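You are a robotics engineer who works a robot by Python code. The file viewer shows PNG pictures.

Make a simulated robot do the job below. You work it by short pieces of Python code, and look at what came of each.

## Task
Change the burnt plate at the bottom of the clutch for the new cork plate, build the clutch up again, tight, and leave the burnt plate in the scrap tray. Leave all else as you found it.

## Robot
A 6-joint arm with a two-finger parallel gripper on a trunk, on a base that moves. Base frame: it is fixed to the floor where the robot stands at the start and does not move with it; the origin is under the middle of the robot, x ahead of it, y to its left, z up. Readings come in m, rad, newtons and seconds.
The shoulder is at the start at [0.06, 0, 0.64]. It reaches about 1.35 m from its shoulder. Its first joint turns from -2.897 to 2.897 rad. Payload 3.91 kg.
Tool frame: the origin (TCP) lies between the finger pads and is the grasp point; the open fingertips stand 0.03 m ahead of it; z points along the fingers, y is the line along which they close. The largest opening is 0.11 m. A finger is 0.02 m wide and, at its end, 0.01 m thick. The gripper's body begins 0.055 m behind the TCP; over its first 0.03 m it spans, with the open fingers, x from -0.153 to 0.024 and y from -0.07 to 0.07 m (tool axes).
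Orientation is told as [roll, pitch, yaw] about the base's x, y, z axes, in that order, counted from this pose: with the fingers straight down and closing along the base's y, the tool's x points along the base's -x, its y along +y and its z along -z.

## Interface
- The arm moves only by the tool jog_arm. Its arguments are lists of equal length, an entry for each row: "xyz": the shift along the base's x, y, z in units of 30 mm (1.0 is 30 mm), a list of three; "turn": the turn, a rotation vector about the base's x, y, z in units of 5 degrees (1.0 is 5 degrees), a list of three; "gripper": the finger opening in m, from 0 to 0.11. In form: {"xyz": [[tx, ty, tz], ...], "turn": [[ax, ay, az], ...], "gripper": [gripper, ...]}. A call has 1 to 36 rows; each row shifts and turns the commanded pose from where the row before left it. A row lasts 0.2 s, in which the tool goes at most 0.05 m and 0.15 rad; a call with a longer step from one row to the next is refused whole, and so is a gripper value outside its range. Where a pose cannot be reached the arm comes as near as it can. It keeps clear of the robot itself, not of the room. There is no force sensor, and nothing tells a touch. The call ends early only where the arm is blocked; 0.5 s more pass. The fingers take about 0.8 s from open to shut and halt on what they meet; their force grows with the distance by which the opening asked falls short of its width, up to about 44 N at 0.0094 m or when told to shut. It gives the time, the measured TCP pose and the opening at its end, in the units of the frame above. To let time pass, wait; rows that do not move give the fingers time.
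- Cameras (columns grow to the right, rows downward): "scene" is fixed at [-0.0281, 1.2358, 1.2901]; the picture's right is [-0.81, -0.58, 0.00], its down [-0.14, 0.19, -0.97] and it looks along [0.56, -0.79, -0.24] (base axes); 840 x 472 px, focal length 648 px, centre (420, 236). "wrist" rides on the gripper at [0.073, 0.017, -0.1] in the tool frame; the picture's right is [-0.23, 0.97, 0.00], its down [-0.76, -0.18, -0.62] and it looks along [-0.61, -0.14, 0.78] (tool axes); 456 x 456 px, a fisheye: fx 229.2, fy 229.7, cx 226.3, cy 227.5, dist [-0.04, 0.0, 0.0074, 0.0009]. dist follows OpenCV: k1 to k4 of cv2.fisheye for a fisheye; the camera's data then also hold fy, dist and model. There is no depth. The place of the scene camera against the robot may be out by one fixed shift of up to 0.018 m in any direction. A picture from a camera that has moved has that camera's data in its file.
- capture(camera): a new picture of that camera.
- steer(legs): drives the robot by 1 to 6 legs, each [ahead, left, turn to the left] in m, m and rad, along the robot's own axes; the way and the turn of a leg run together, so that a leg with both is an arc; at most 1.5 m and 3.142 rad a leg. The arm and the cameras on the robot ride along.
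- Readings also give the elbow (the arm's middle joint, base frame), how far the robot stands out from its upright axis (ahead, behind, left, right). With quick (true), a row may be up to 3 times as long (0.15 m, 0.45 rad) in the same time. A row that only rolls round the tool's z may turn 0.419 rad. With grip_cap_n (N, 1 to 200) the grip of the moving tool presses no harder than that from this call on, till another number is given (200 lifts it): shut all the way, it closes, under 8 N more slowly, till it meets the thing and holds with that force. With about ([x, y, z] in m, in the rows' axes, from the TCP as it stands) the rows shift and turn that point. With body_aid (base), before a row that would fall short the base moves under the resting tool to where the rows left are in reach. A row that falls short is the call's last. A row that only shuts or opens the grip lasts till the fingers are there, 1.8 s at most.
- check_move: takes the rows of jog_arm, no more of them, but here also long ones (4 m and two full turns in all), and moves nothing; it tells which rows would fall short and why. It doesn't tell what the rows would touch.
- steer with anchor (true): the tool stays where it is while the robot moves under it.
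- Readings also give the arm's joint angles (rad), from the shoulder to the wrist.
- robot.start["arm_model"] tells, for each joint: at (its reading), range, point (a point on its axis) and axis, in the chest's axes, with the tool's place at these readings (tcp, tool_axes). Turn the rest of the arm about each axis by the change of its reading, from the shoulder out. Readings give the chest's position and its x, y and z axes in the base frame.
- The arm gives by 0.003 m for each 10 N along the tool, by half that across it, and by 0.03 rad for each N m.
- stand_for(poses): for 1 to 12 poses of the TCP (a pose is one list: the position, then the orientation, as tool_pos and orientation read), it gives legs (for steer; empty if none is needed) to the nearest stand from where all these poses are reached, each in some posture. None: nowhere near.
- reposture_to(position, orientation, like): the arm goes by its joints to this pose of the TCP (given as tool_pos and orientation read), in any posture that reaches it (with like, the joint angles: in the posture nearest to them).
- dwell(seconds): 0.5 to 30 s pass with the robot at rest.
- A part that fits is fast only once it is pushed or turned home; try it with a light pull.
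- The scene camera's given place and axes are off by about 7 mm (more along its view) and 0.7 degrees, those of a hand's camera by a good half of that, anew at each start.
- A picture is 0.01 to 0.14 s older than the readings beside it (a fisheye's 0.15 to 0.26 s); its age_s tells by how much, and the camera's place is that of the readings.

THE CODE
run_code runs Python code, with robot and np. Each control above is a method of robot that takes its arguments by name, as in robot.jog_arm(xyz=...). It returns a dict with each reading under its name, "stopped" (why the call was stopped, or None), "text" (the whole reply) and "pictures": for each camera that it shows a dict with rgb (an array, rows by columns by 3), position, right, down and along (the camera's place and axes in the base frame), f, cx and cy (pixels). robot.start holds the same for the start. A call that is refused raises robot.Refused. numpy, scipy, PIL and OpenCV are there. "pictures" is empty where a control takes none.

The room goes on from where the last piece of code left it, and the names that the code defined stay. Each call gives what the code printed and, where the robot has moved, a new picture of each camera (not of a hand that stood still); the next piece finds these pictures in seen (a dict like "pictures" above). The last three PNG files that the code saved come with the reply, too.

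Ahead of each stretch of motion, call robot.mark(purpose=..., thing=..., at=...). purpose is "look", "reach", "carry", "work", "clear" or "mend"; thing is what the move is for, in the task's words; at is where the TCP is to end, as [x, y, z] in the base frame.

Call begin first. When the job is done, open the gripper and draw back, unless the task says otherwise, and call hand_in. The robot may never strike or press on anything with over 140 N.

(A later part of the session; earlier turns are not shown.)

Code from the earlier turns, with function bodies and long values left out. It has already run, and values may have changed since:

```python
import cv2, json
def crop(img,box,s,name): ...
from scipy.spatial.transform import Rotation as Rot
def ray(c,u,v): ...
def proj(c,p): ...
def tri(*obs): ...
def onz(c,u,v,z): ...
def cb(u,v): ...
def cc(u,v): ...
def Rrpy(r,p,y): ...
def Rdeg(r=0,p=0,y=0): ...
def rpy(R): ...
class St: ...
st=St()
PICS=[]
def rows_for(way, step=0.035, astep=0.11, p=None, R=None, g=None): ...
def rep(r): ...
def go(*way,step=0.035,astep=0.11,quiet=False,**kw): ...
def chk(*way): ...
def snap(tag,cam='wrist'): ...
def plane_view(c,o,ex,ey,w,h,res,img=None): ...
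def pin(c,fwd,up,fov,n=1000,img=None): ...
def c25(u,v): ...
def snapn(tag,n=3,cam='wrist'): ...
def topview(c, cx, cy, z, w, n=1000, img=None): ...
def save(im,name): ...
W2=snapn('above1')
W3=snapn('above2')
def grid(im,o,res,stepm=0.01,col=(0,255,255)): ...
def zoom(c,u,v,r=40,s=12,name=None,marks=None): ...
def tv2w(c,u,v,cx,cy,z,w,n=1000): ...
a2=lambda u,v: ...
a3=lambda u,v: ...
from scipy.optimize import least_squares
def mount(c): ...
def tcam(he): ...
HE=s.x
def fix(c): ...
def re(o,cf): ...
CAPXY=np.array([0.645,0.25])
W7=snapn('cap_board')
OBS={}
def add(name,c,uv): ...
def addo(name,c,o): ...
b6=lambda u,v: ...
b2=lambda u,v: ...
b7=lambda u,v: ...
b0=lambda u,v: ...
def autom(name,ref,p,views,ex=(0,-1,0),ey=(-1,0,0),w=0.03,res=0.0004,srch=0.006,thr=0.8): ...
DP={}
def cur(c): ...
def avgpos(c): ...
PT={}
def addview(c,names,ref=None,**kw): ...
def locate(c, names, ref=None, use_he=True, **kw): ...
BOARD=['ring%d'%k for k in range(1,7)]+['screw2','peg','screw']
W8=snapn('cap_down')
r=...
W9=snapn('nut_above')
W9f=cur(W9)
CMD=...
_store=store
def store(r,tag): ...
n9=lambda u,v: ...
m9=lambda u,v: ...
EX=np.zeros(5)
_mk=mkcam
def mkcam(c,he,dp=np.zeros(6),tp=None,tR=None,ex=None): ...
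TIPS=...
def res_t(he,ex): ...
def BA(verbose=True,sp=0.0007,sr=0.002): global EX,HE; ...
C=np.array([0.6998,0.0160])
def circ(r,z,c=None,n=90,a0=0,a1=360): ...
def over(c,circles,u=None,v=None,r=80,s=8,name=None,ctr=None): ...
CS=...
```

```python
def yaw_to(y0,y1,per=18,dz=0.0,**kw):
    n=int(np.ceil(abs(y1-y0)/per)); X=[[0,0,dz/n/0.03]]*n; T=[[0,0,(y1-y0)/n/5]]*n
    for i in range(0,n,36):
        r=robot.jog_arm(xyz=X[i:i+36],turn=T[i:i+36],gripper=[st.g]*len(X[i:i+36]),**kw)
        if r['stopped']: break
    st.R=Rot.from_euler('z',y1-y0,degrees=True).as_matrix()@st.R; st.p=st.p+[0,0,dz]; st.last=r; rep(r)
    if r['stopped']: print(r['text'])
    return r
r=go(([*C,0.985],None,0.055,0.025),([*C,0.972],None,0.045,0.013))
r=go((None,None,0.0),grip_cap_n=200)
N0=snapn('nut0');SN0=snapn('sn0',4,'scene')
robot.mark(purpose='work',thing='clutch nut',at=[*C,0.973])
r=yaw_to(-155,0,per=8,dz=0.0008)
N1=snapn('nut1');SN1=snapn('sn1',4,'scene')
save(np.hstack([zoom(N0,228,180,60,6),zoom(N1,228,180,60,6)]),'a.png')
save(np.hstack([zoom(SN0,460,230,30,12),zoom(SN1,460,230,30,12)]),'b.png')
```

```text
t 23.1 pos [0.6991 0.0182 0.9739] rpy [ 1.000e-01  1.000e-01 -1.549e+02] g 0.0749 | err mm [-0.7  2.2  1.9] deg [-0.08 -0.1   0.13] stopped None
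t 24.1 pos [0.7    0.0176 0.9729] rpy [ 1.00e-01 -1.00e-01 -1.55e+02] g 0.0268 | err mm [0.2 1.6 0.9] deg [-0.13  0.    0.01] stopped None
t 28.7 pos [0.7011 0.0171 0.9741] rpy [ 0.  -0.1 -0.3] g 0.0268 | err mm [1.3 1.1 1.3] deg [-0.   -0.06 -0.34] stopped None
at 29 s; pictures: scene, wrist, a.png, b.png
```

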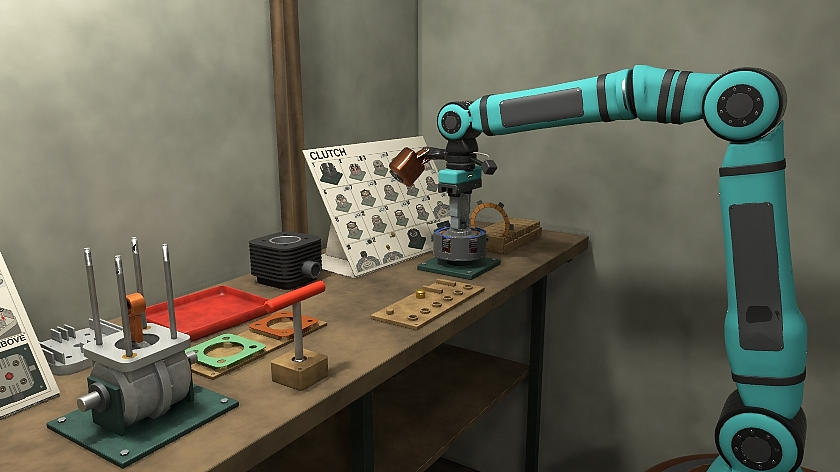

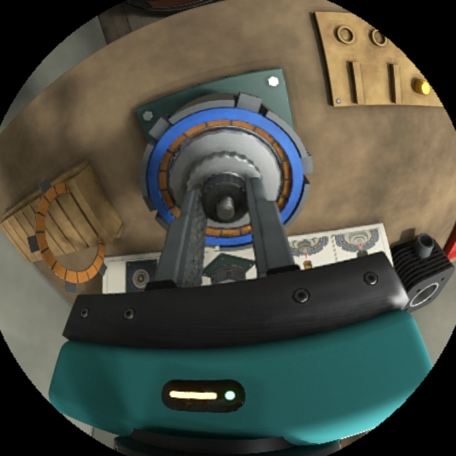

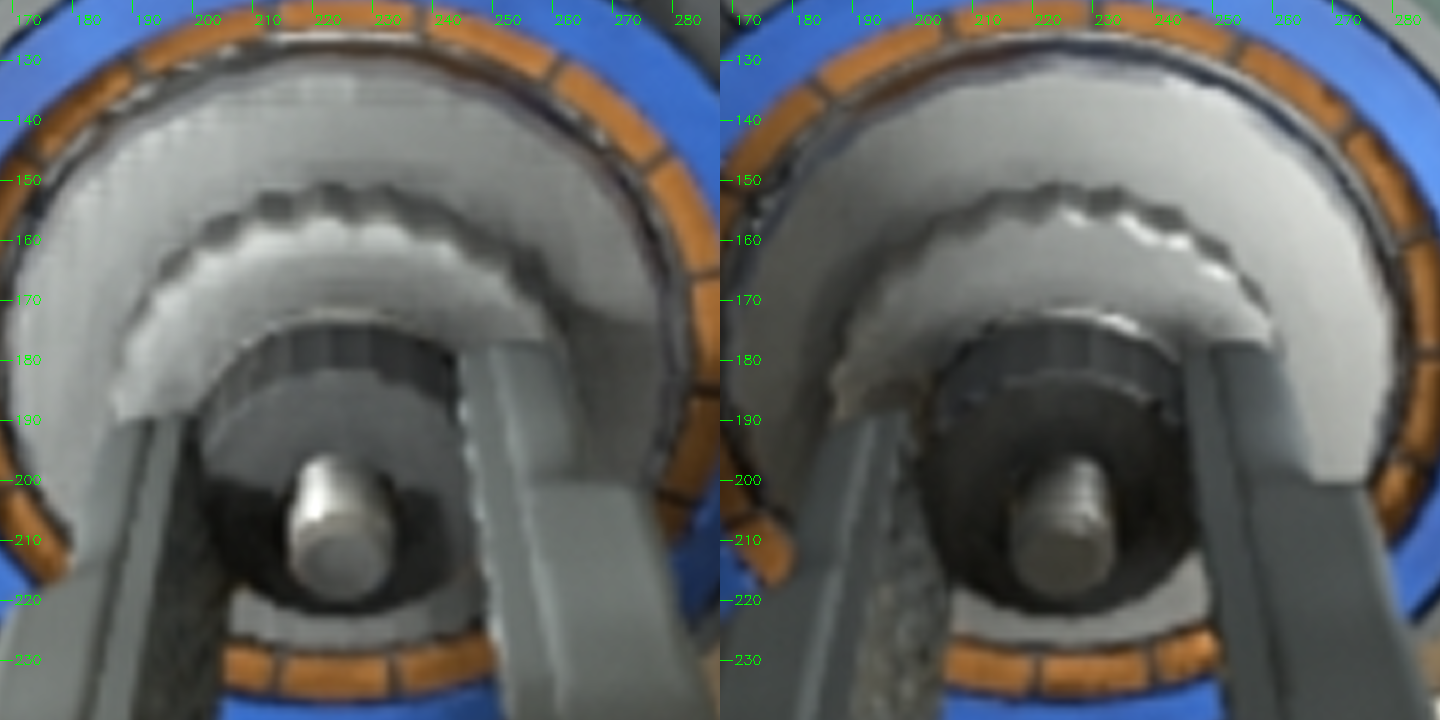

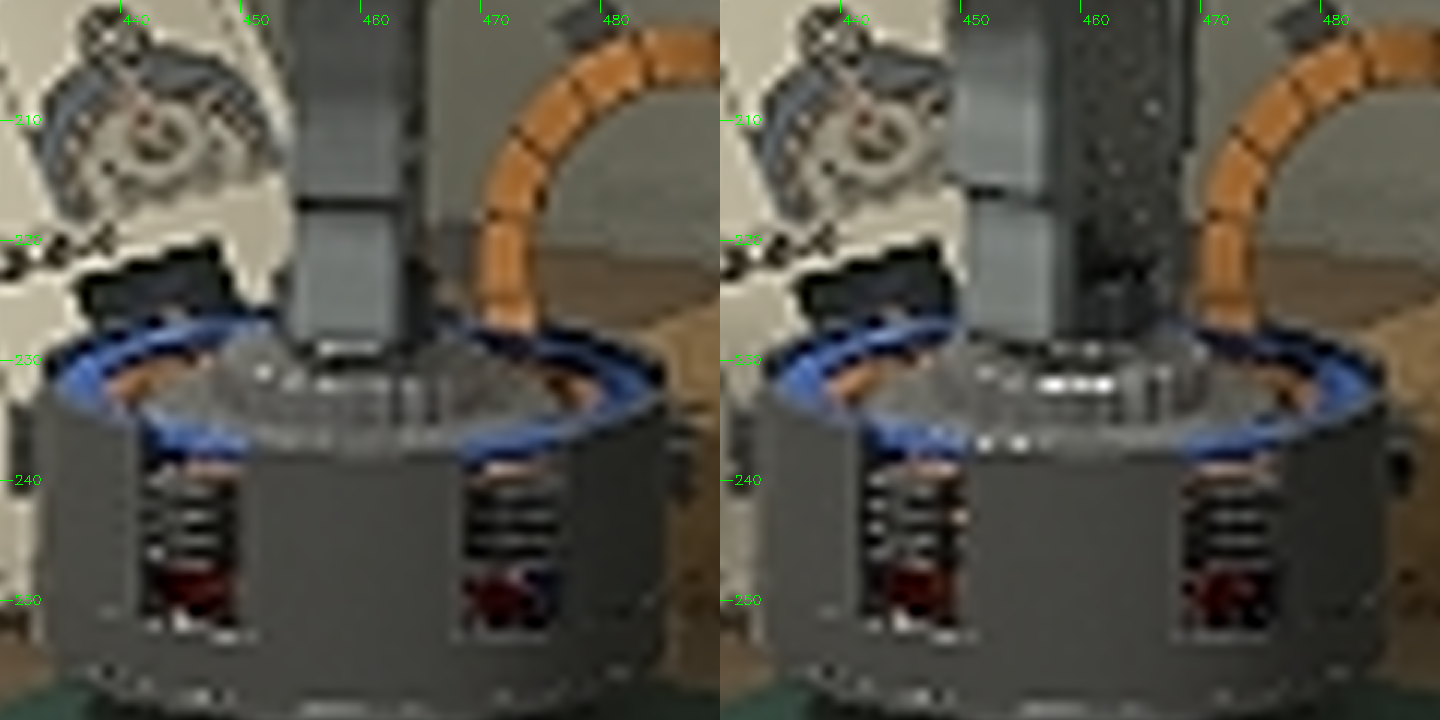

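```python
r=yaw_to(0,160,per=8,dz=0.0012)
print(r['joint angles'])
N2=snapn('nut2');SN2=snapn('sn2',4,'scene')
save(np.hstack([zoom(N0,228,190,40,9),zoom(N2,228,190,40,9)]),'a.png')
save(np.hstack([zoom(SN0,460,225,20,18),zoom(SN2,460,225,20,18)]),'b.png')
```

```text
t 33.3 pos [0.6991 0.0174 0.9752] rpy [1.000e-01 1.000e-01 1.598e+02] g 0.0268 | err mm [-0.7  1.4  1.2] deg [-0.07 -0.03 -0.2 ] stopped None
[-0.028, 0.072, 0.0, 1.667, 0.002, 1.398, -2.763]
at 33 s; pictures: scene, wrist, a.png, b.png
```

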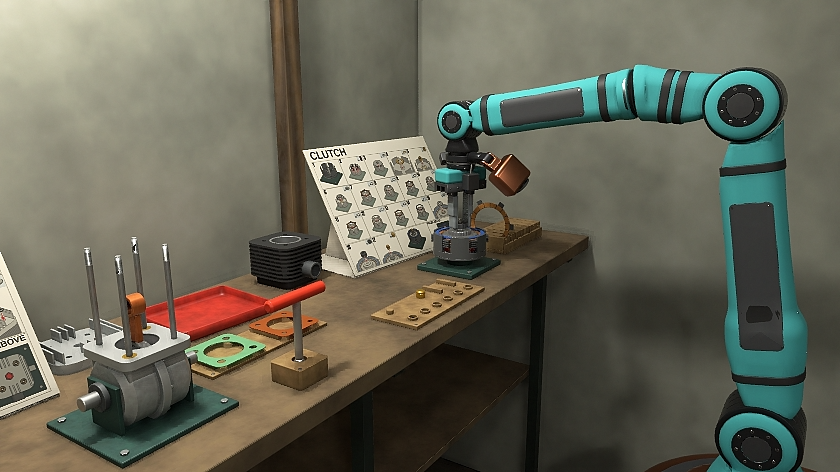

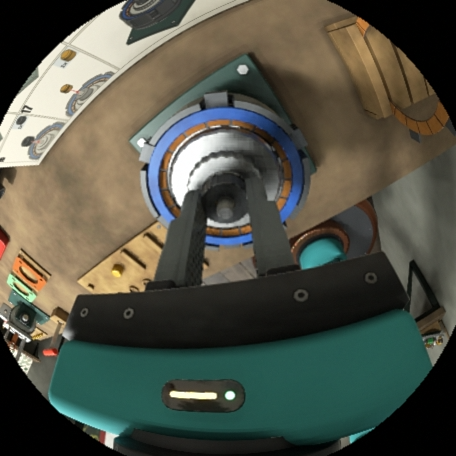

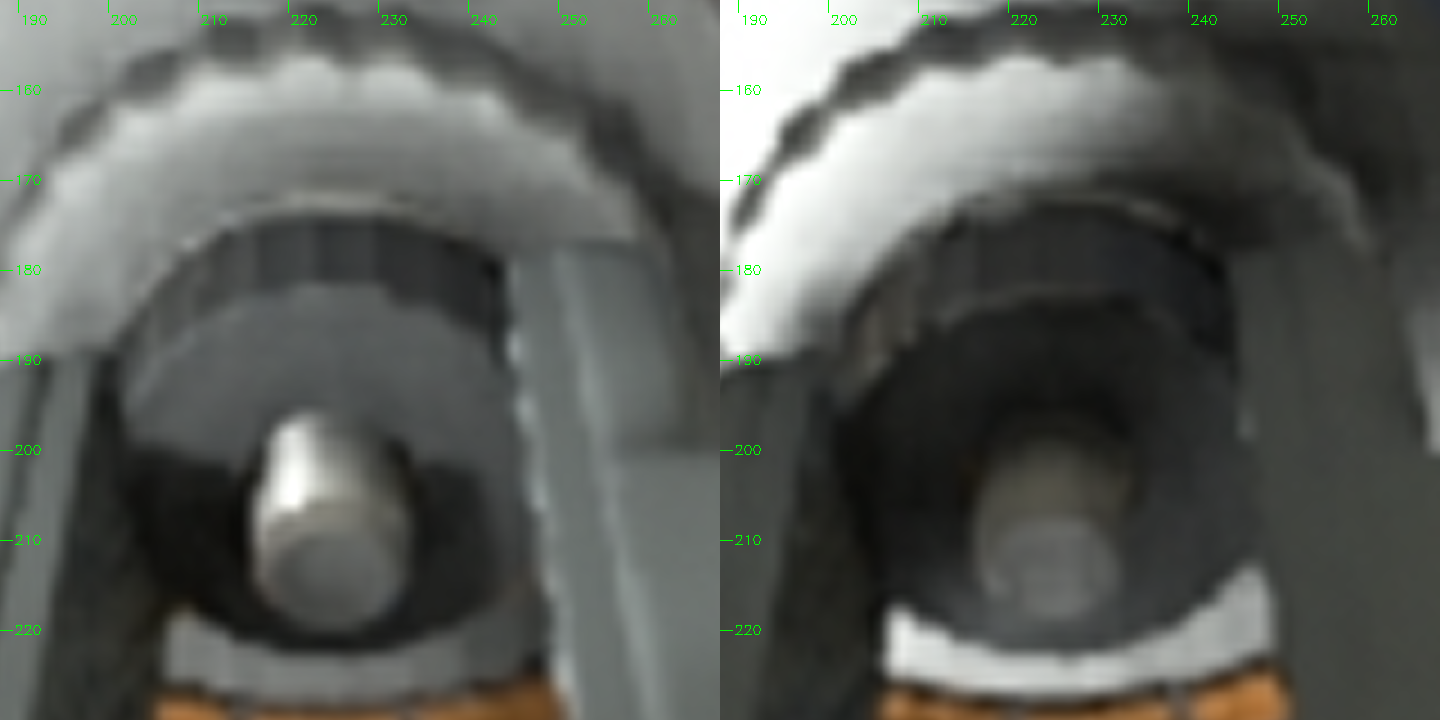

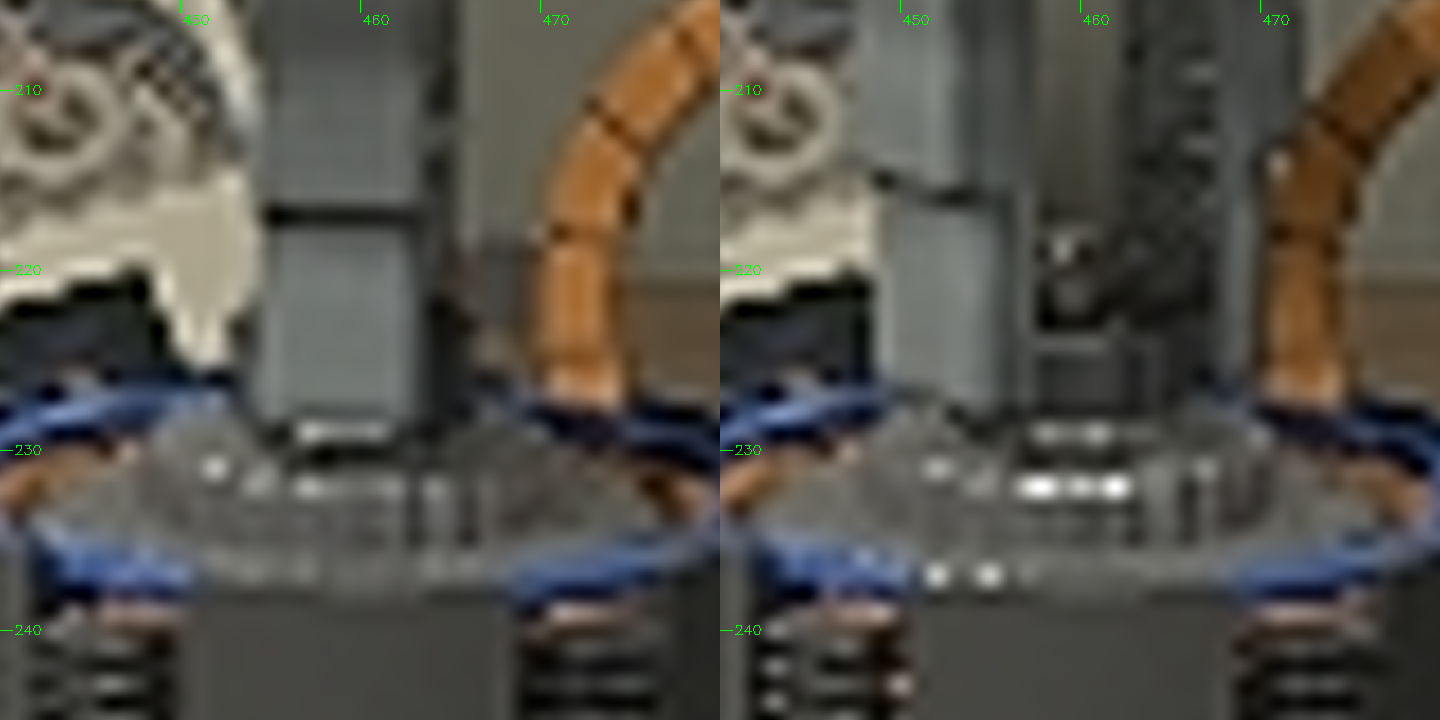

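```python
def shiftz(c0,c1):
    # how far the camera rose between two pictures of equal yaw, from the blue ring and bolts
    pass
r=go(([*C,0.977],None,None))
N3=snapn('nut3')
save(np.hstack([zoom(N2,228,190,40,9),zoom(N3,228,190,40,9)]),'a.png')
```

```text
t 33.8 pos [0.6992 0.0175 0.9752] rpy [1.000e-01 1.000e-01 1.599e+02] g 0.0268 | err mm [-0.6  1.5 -1.8] deg [-0.07 -0.03 -0.09] stopped None
at 34 s; pictures: scene, wrist, a.png
```

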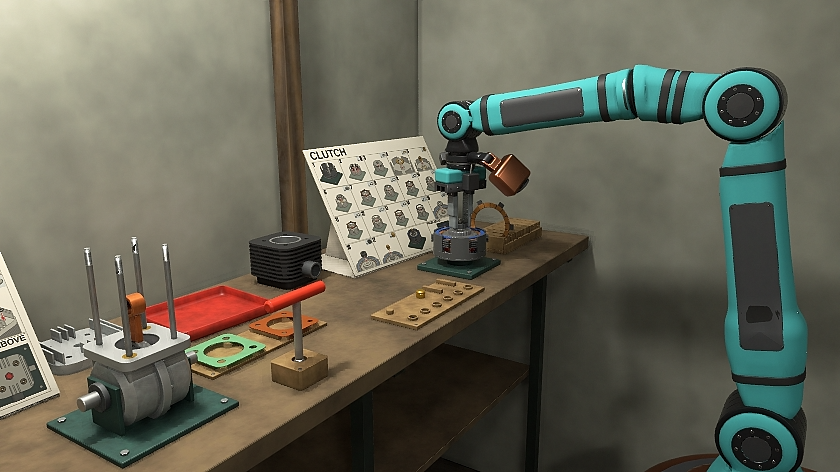

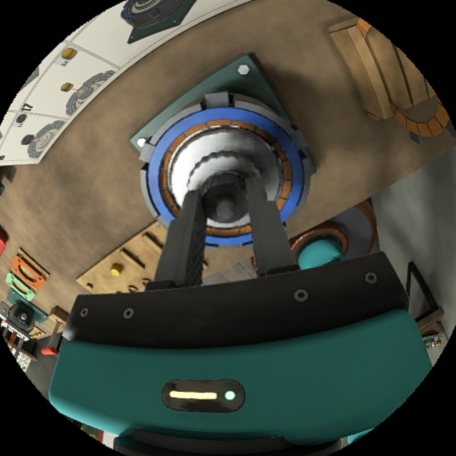

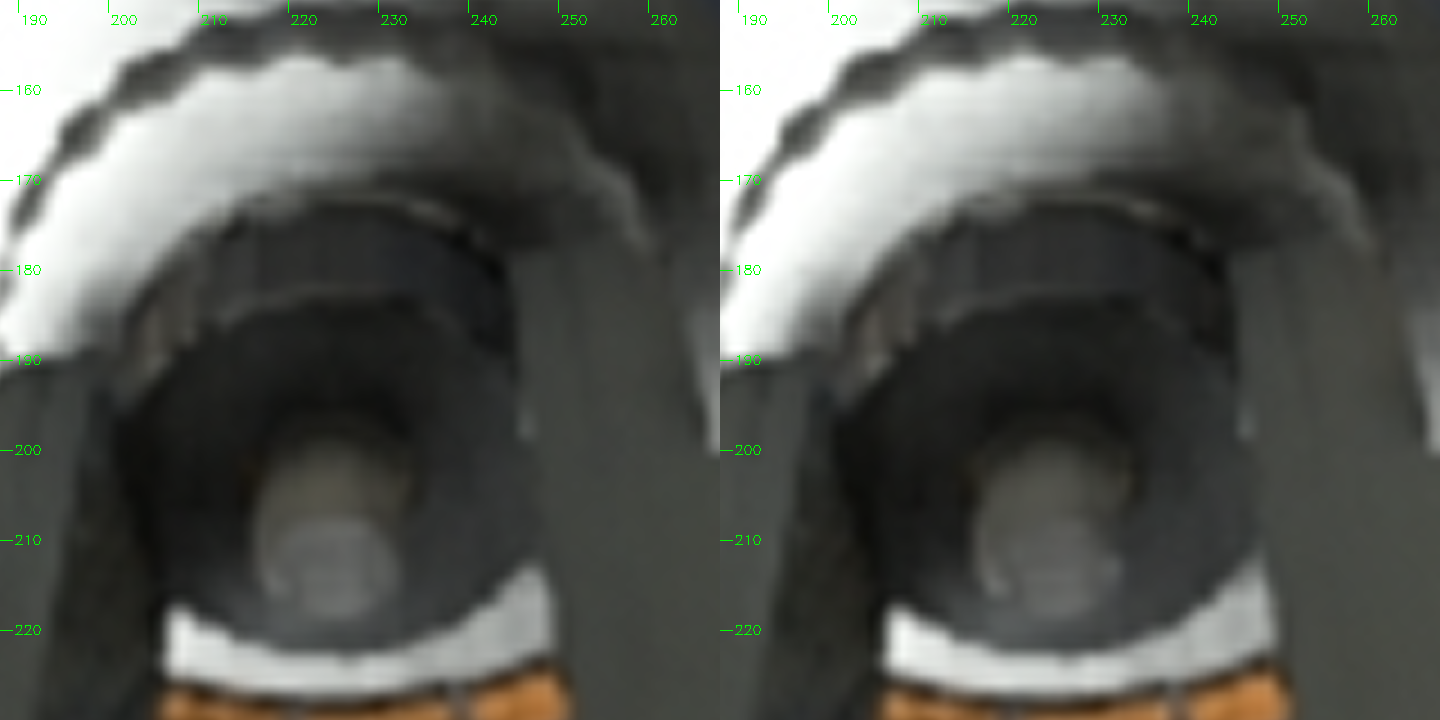

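```python
def seq(rows,**kw):
    # rows: list of (dx,dy,dz,dyaw_deg,grip)
    for i in range(0,len(rows),36):
        rr=rows[i:i+36]
        r=robot.jog_arm(xyz=[[a/0.03 for a in w[:3]] for w in rr],turn=[[0,0,w[3]/5] for w in rr],gripper=[w[4] for w in rr],**kw)
        if r['stopped']: print(r['text']);break
    st.p=st.p+np.sum([w[:3] for w in rows],0);st.R=Rot.from_euler('z',sum(w[3] for w in rows),degrees=True).as_matrix()@st.R;st.g=rows[-1][4];st.last=r;rep(r)
    return r
def roll(deg,g,per=22):
    n=int(np.ceil(abs(deg)/per));return [(0,0,0,deg/n,g)]*n
r=seq([(0,0,-0.0035,0,0.0),(0,0,0,0,0.042)]+roll(-320,0.042)+[(0,0,0,0,0.042)]*2+[(0,0,0,0,0.0)])
r=seq([(0,0,0.003,8,0.0)]+roll(312,0.0,16))
N4=snapn('nut4')
save(np.hstack([zoom(N3,228,190,40,9),zoom(N4,228,190,40,9)]),'a.png')
```

```text
t 38.7 pos [0.699  0.0161 0.9744] rpy [   0.     0.2 -160.1] g 0.0268 | err mm [-0.8  0.1  0.9] deg [ 0.06 -0.16 -0.14] stopped None
t 43.5 pos [0.6991 0.0188 0.9755] rpy [-1.000e-01  1.000e-01  1.597e+02] g 0.0267 | err mm [-0.7  2.8 -1. ] deg [ 0.03 -0.07 -0.32] stopped None
at 44 s; pictures: scene, wrist, a.png
```

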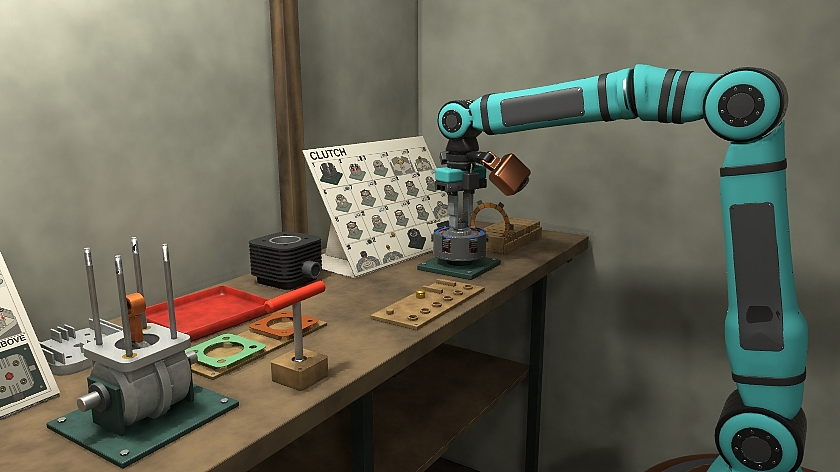

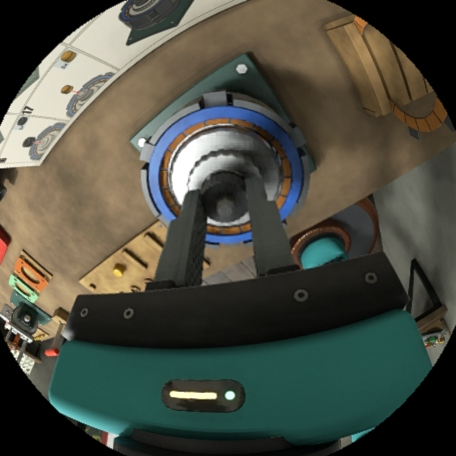

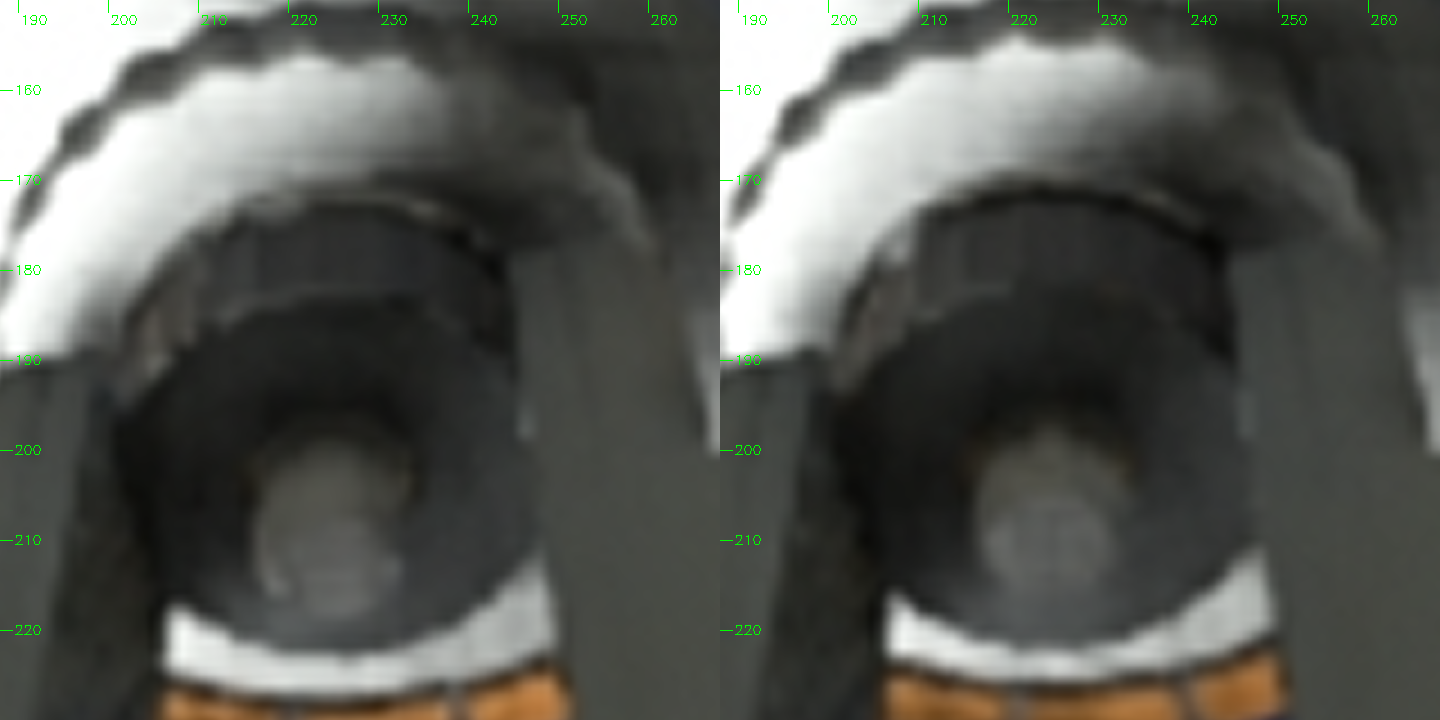

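```python
r=go(([*C,0.980],None,None))
N5=snapn('nut5')
save(np.hstack([zoom(N4,228,190,40,9),zoom(N5,228,190,40,9)]),'a.png')
```

```text
t 44.1 pos [0.6991 0.0188 0.9755] rpy [-1.000e-01  1.000e-01  1.597e+02] g 0.0267 | err mm [-0.7  2.8 -4.5] deg [ 0.03 -0.07 -0.26] stopped None
at 44 s; pictures: scene, wrist, a.png
```

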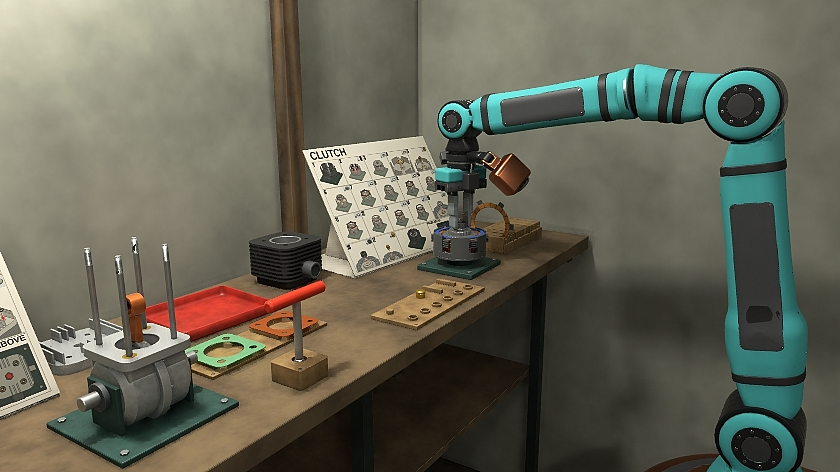

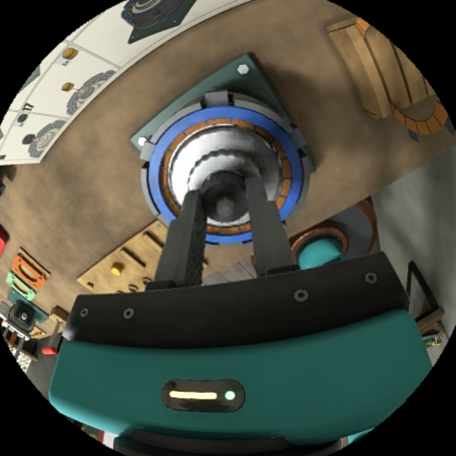

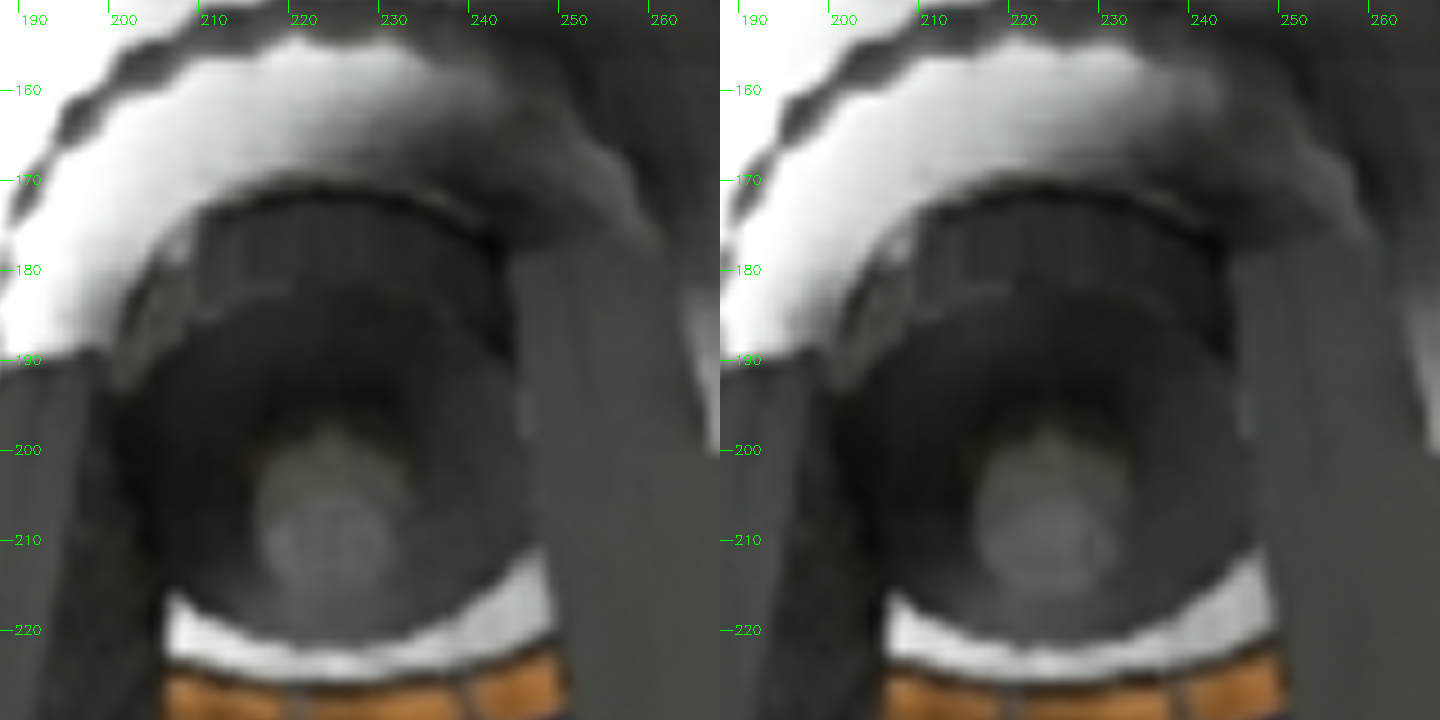

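```python
def imshift(c0,c1,box):
    x0,y0,x1,y1=box
    T=c0['rgb'][y0:y1,x0:x1].astype(np.float32);I=c1['rgb'][y0-10:y1+10,x0-10:x1+10].astype(np.float32)
    m=cv2.matchTemplate(I,T,cv2.TM_CCOEFF_NORMED);j,i=np.unravel_index(m.argmax(),m.shape)
    if not(0<j<20 and 0<i<20): return (i-10,j-10,'edge')
    di=0.5*(m[j,i-1]-m[j,i+1])/(m[j,i-1]-2*m[j,i]+m[j,i+1]);dj=0.5*(m[j-1,i]-m[j+1,i])/(m[j-1,i]-2*m[j,i]+m[j+1,i])
    return round(i+di-10,2),round(j+dj-10,2),round(float(m[j,i]),2)
print(proj(cur(N5),[[C[0]-0.05*0.95,C[1]-0.05*0.2,0.93],[C[0]-0.05*0.95,C[1]-0.05*0.2,0.929]]))
for c in (N2,N3,N4,N5): print(c['tag'],imshift(N2,c,(208,226,246,246)),imshift(N2,c,(190,100,270,160)))
r=seq([(0,0,-0.005,0,0.0),(0,0,0,0,0.042)]+roll(-320,0.042)+[(0,0,0,0,0.042)]*2+[(0,0,0,0,0.0)])
r=seq([(0,0,0.003,8,0.0)]+roll(152,0.0,16)+[(0,0,0.0025,8,0.0)]+roll(152,0.0,16))
N6=snapn('nut6')
print(imshift(N2,N6,(208,226,246,246)),imshift(N2,N6,(190,100,270,160)))
save(np.hstack([zoom(N5,228,190,40,9),zoom(N6,228,190,40,9)]),'a.png')
```

```text
[[267.54946037 219.65091417]
 [267.37395892 218.90630475]]
nut2 (np.float64(-0.0), np.float64(-0.01), 1.0) (np.float64(0.0), np.float64(0.0), 1.0)
nut3 (np.float64(-0.12), np.float64(-0.04), 1.0) (np.float64(0.22), np.float64(-0.0), 1.0)
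nut4 (np.float64(0.36), np.float64(-1.81), 0.97) (np.float64(-0.63), np.float64(-1.14), 0.98)
nut5 (np.float64(-0.13), np.float64(-1.84), 0.97) (np.float64(-0.24), np.float64(-1.32), 0.98)
t 49.0 pos [0.699  0.0161 0.9765] rpy [  -0.2    0.3 -160. ] g 0.0267 | err mm [-0.8  0.1  1.5] deg [ 0.26 -0.21  0.03] stopped None
t 54.0 pos [0.7001 0.0175 0.9776] rpy [-1.000e-01  0.000e+00  1.599e+02] g 0.0267 | err mm [ 0.3  1.5 -2.9] deg [ 0.05 -0.02 -0.09] stopped None
(np.float64(0.26), np.float64(-3.18), 0.97) (np.float64(-0.14), np.float64(-1.89), 0.97)
at 54 s; pictures: scene, wrist, a.png
```

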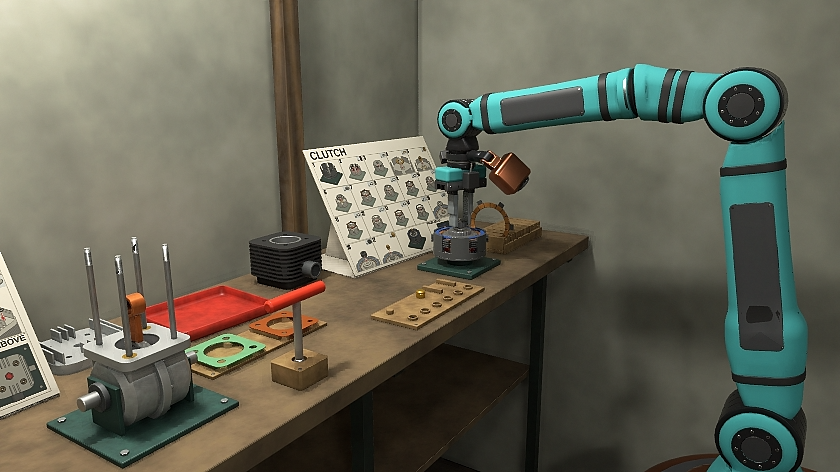

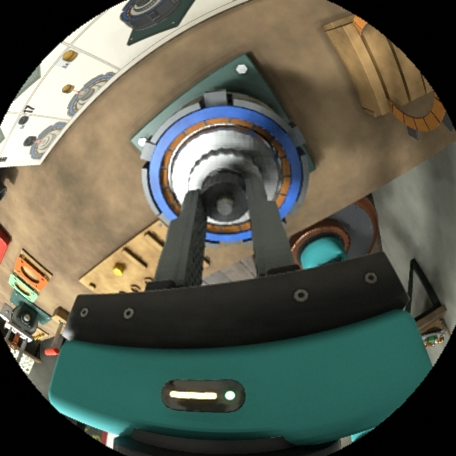

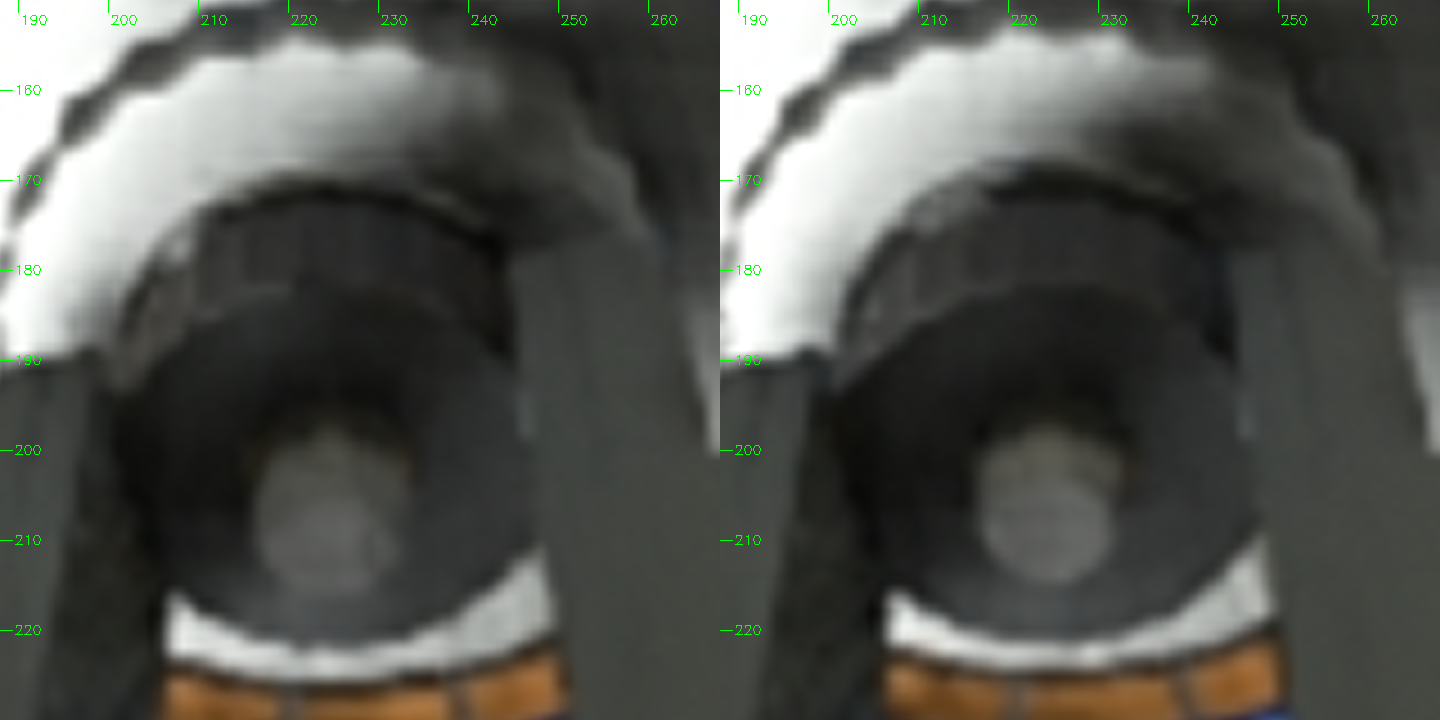

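```python
NUT_TURNED=955
prev=N6
def stroke_off():
    seq([(0,0,-0.0041,0,0.0),(0,0,0,0,0.042)]+roll(-320,0.042)+[(0,0,0,0,0.042)]*2+[(0,0,0,0,0.0)])
    return seq([(0,0,0.003,8,0.0)]+roll(152,0.0,16)+[(0,0,0.0025,8,0.0)]+roll(152,0.0,16))
for k in range(3):
    r=stroke_off();NUT_TURNED+=320
    n=snapn('nut7_%d'%k);s=imshift(prev,n,(208,226,246,246));print(NUT_TURNED,s,st.p)
    last=prev;prev=n
    if s[1]<-2.3 or r['tool_pos'][2]-st.p[2]>-1.0e-3 or r['stopped']: break
save(np.hstack([zoom(last,228,190,40,9),zoom(prev,228,190,40,9)]),'a.png')
```

```text
t 58.9 pos [0.6989 0.0182 0.9778] rpy [ 0.000e+00  1.000e-01 -1.601e+02] g 0.0268 | err mm [-0.9  2.2  1.4] deg [ 0.02 -0.05 -0.08] stopped None
t 63.9 pos [0.7001 0.0184 0.9784] rpy [1.0e-01 1.0e-01 1.6e+02] g 0.0267 | err mm [ 0.3  2.4 -3.5] deg [-0.07 -0.03  0.03] stopped None
1275 (np.float64(-0.05), np.float64(-0.94), 0.98) [0.6998 0.016  0.9819]
t 69.0 pos [0.6997 0.0173 0.9789] rpy [   0.3    0.  -160. ] g 0.0267 | err mm [-0.1  1.3  1.1] deg [-0.27 -0.1  -0.03] stopped None
t 74.0 pos [0.7    0.0176 0.9845] rpy [-2.000e-01 -1.000e-01  1.599e+02] g 0.0267 | err mm [0.2 1.6 1.2] deg [ 0.2   0.05 -0.09] stopped None
1595 (np.float64(0.67), np.float64(-4.9), 0.98) [0.6998 0.016  0.9833]
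at 74 s; pictures: scene, wrist, a.png
```

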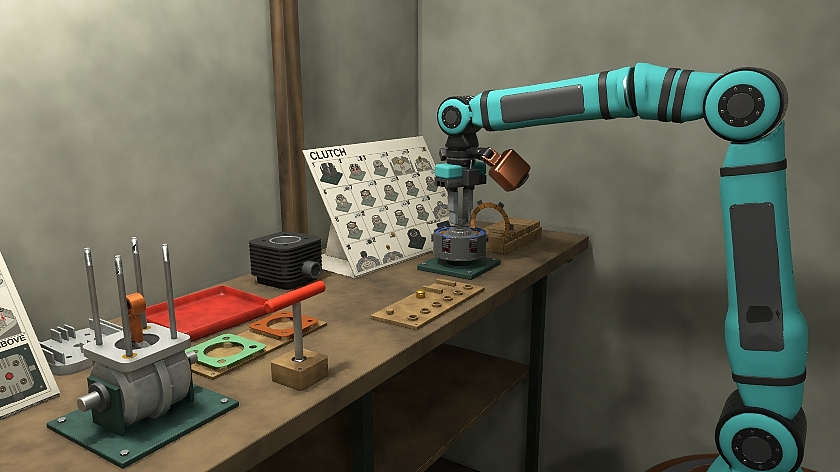

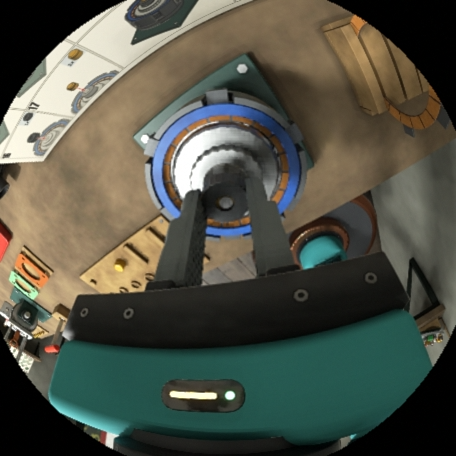

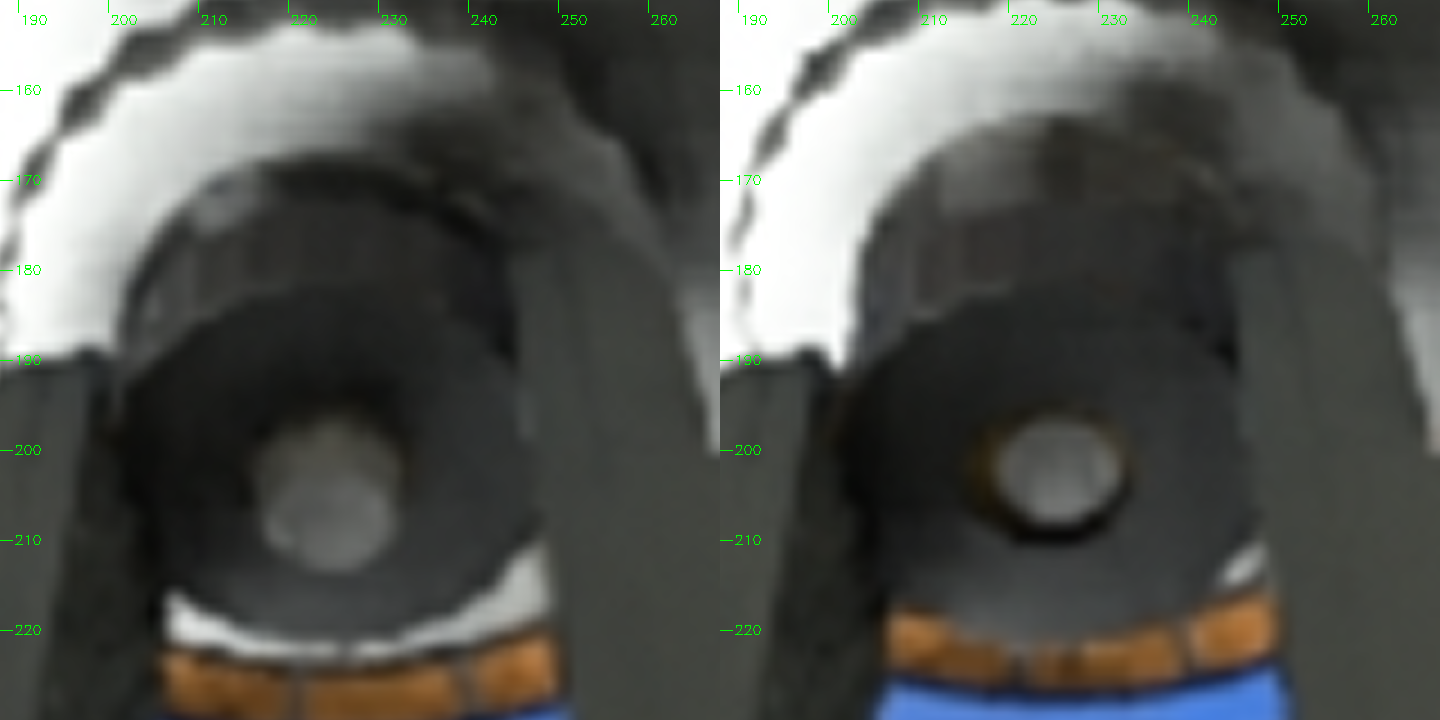

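```python
NUTXY=np.array([0.645,0.305])
# nut bottom is ~1 mm under the fingertips; board top 0.8565
robot.mark(purpose='carry',thing='clutch nut',at=[*NUTXY,0.888])
r=go(([*C,1.005],None,None,0.012),([0.695,0.05,1.02],Rdeg(0,0,130),None),([0.67,0.17,1.0],Rdeg(0,0,65),None),([0.648,0.29,0.94],Rdeg(0,0,8),None),([*NUTXY,0.905],Rdeg(0,0,0),None,0.02),([*NUTXY,0.8865],None,None,0.007),astep=0.145)
W10=snapn('nut_down')
locate(W10,BOARD,W8)
S4=snapn('s4',4,'scene')
save(np.hstack([zoom(W10,228,190,45,8),zoom(S4,405,298,20,18)]),'a.png')
zoom(S4,460,235,32,18,'b.png')
```

```text
t 79.7 pos [0.6449 0.3081 0.8887] rpy [-0.1 -0.2  0.2] g 0.0267 | err mm [-0.1  3.1  2.2] deg [-0.11 -0.17  0.23] stopped None
located 3 [0.6441 0.3061 0.8876] [-0.5 -0.8  1.8] rms 1.02
at 80 s; pictures: scene, wrist, a.png, b.png
```

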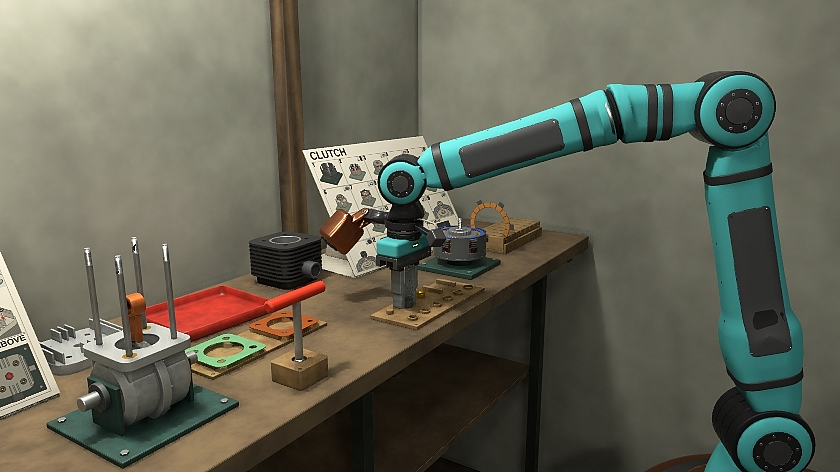

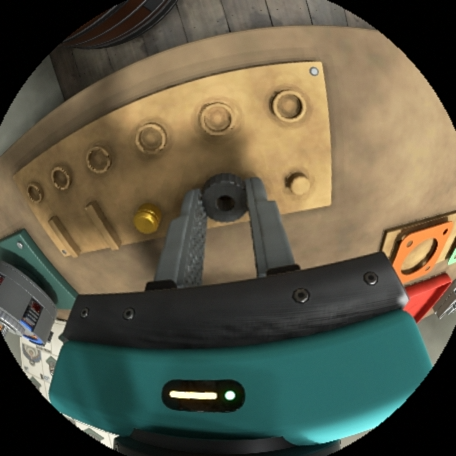

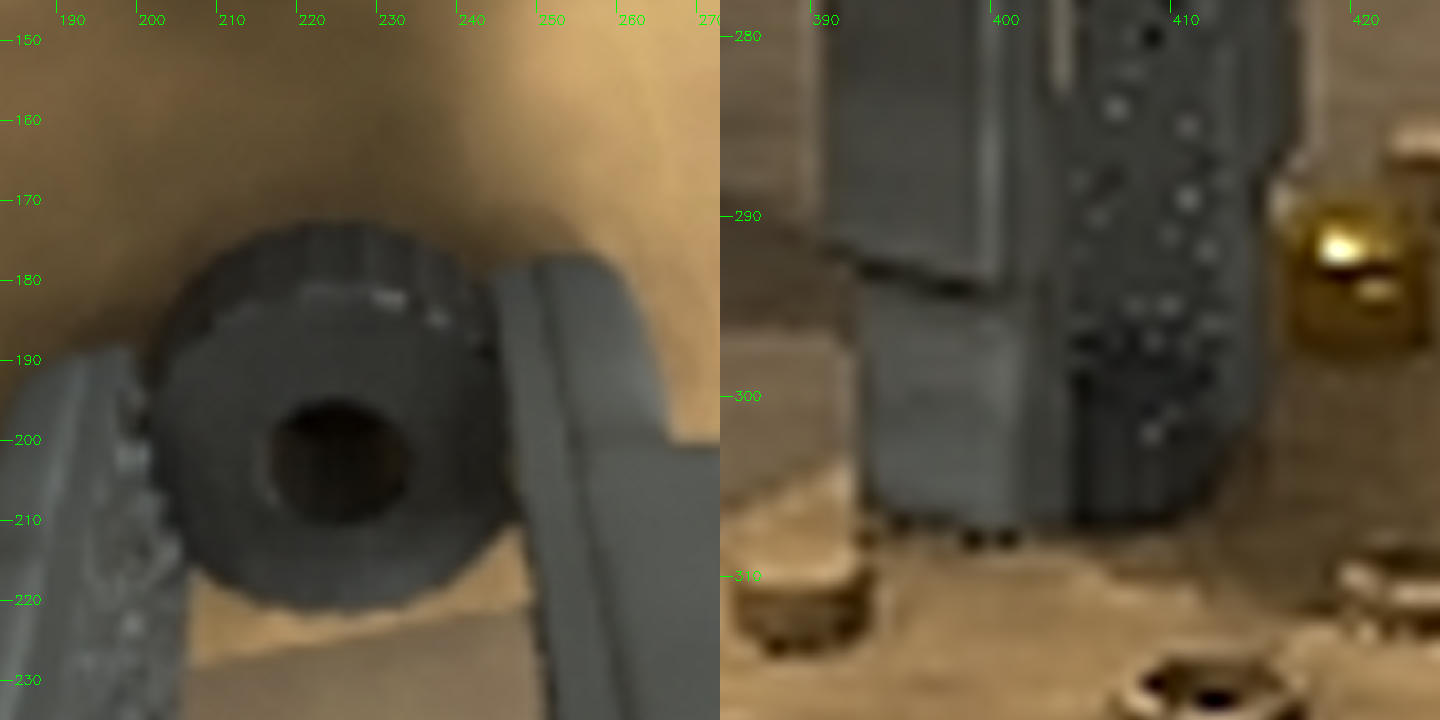

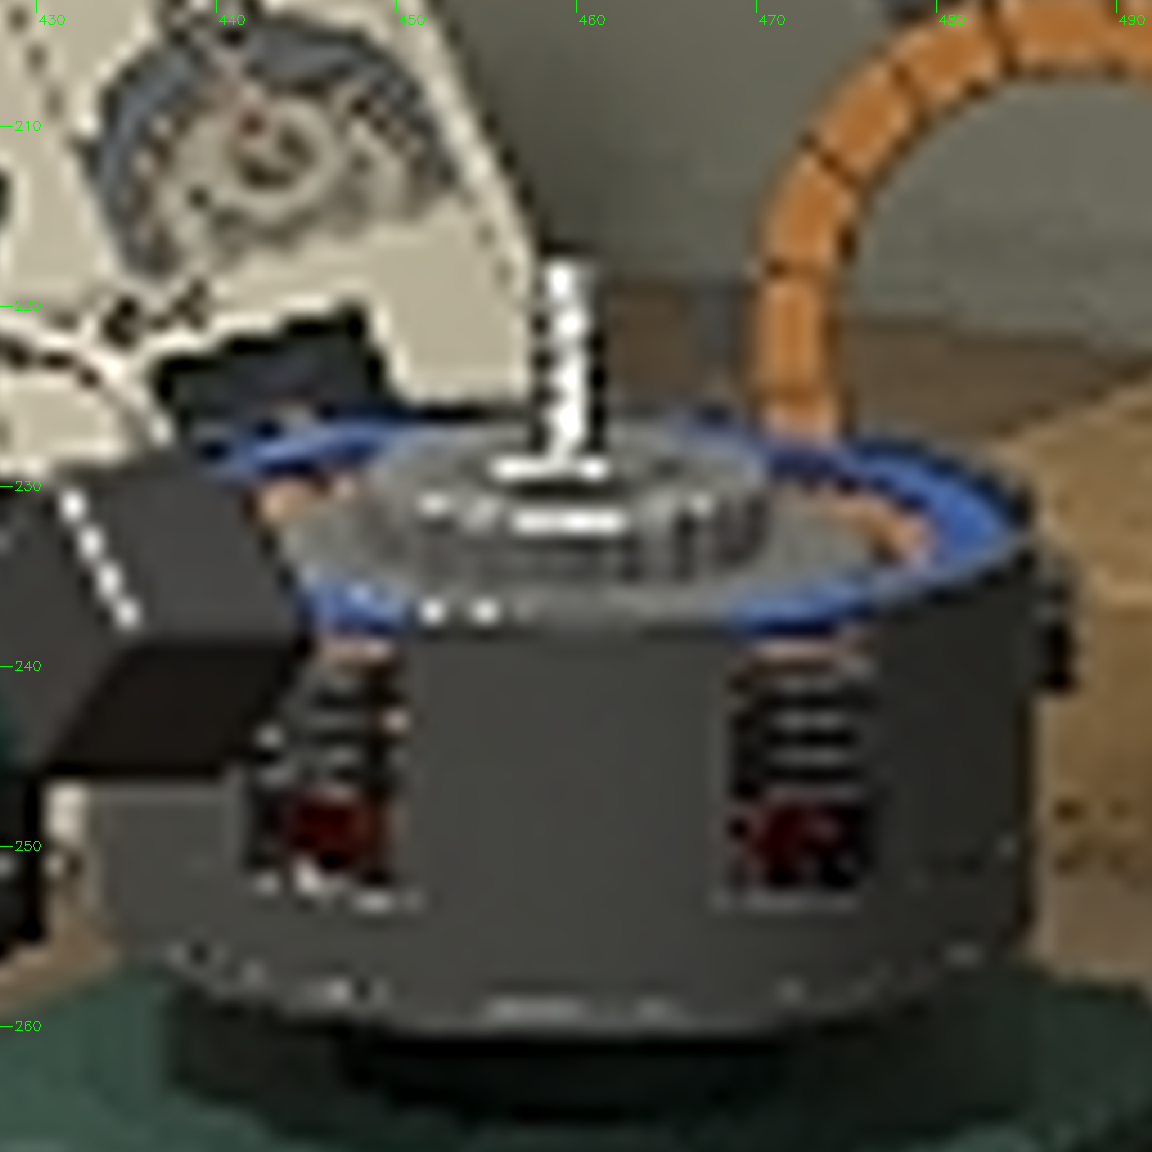

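```python
NUT_REST=np.array([0.645,0.305,0.8876])
robot.mark(purpose='clear',thing='clutch nut',at=[*NUTXY,0.92])
go(([*NUTXY,0.8875],None,0.0),(None,None,0.046),quiet=True)
robot.mark(purpose='reach',thing='clutch hub',at=[*C,0.96])
r=go(([*NUTXY,0.92],None,0.046),([0.655,0.24,0.975],None,0.06),([0.685,0.09,1.01],None,0.08),([*C,1.0],None,0.085,0.025),([*C,0.985],None,0.085,0.015))
H0=snapn('hub0',5)
CS=[circ(0.015,0.940,n=30),circ(0.005,0.963,n=12),circ(0.0545,0.930),circ(0.047,0.930),circ(0.025,0.937,n=40),circ(0.025,0.928,n=40),circ(0.039,0.928),circ(0.060,0.931)]
over(H0,CS,name='a.png',r=85)
```

```text
t 85.1 pos [0.6993 0.0173 0.9852] rpy [0.1 0.  0.3] g 0.0852 | err mm [-0.5  1.3  0.2] deg [0.11 0.   0.29] stopped None
at 85 s; pictures: scene, wrist, a.png
```

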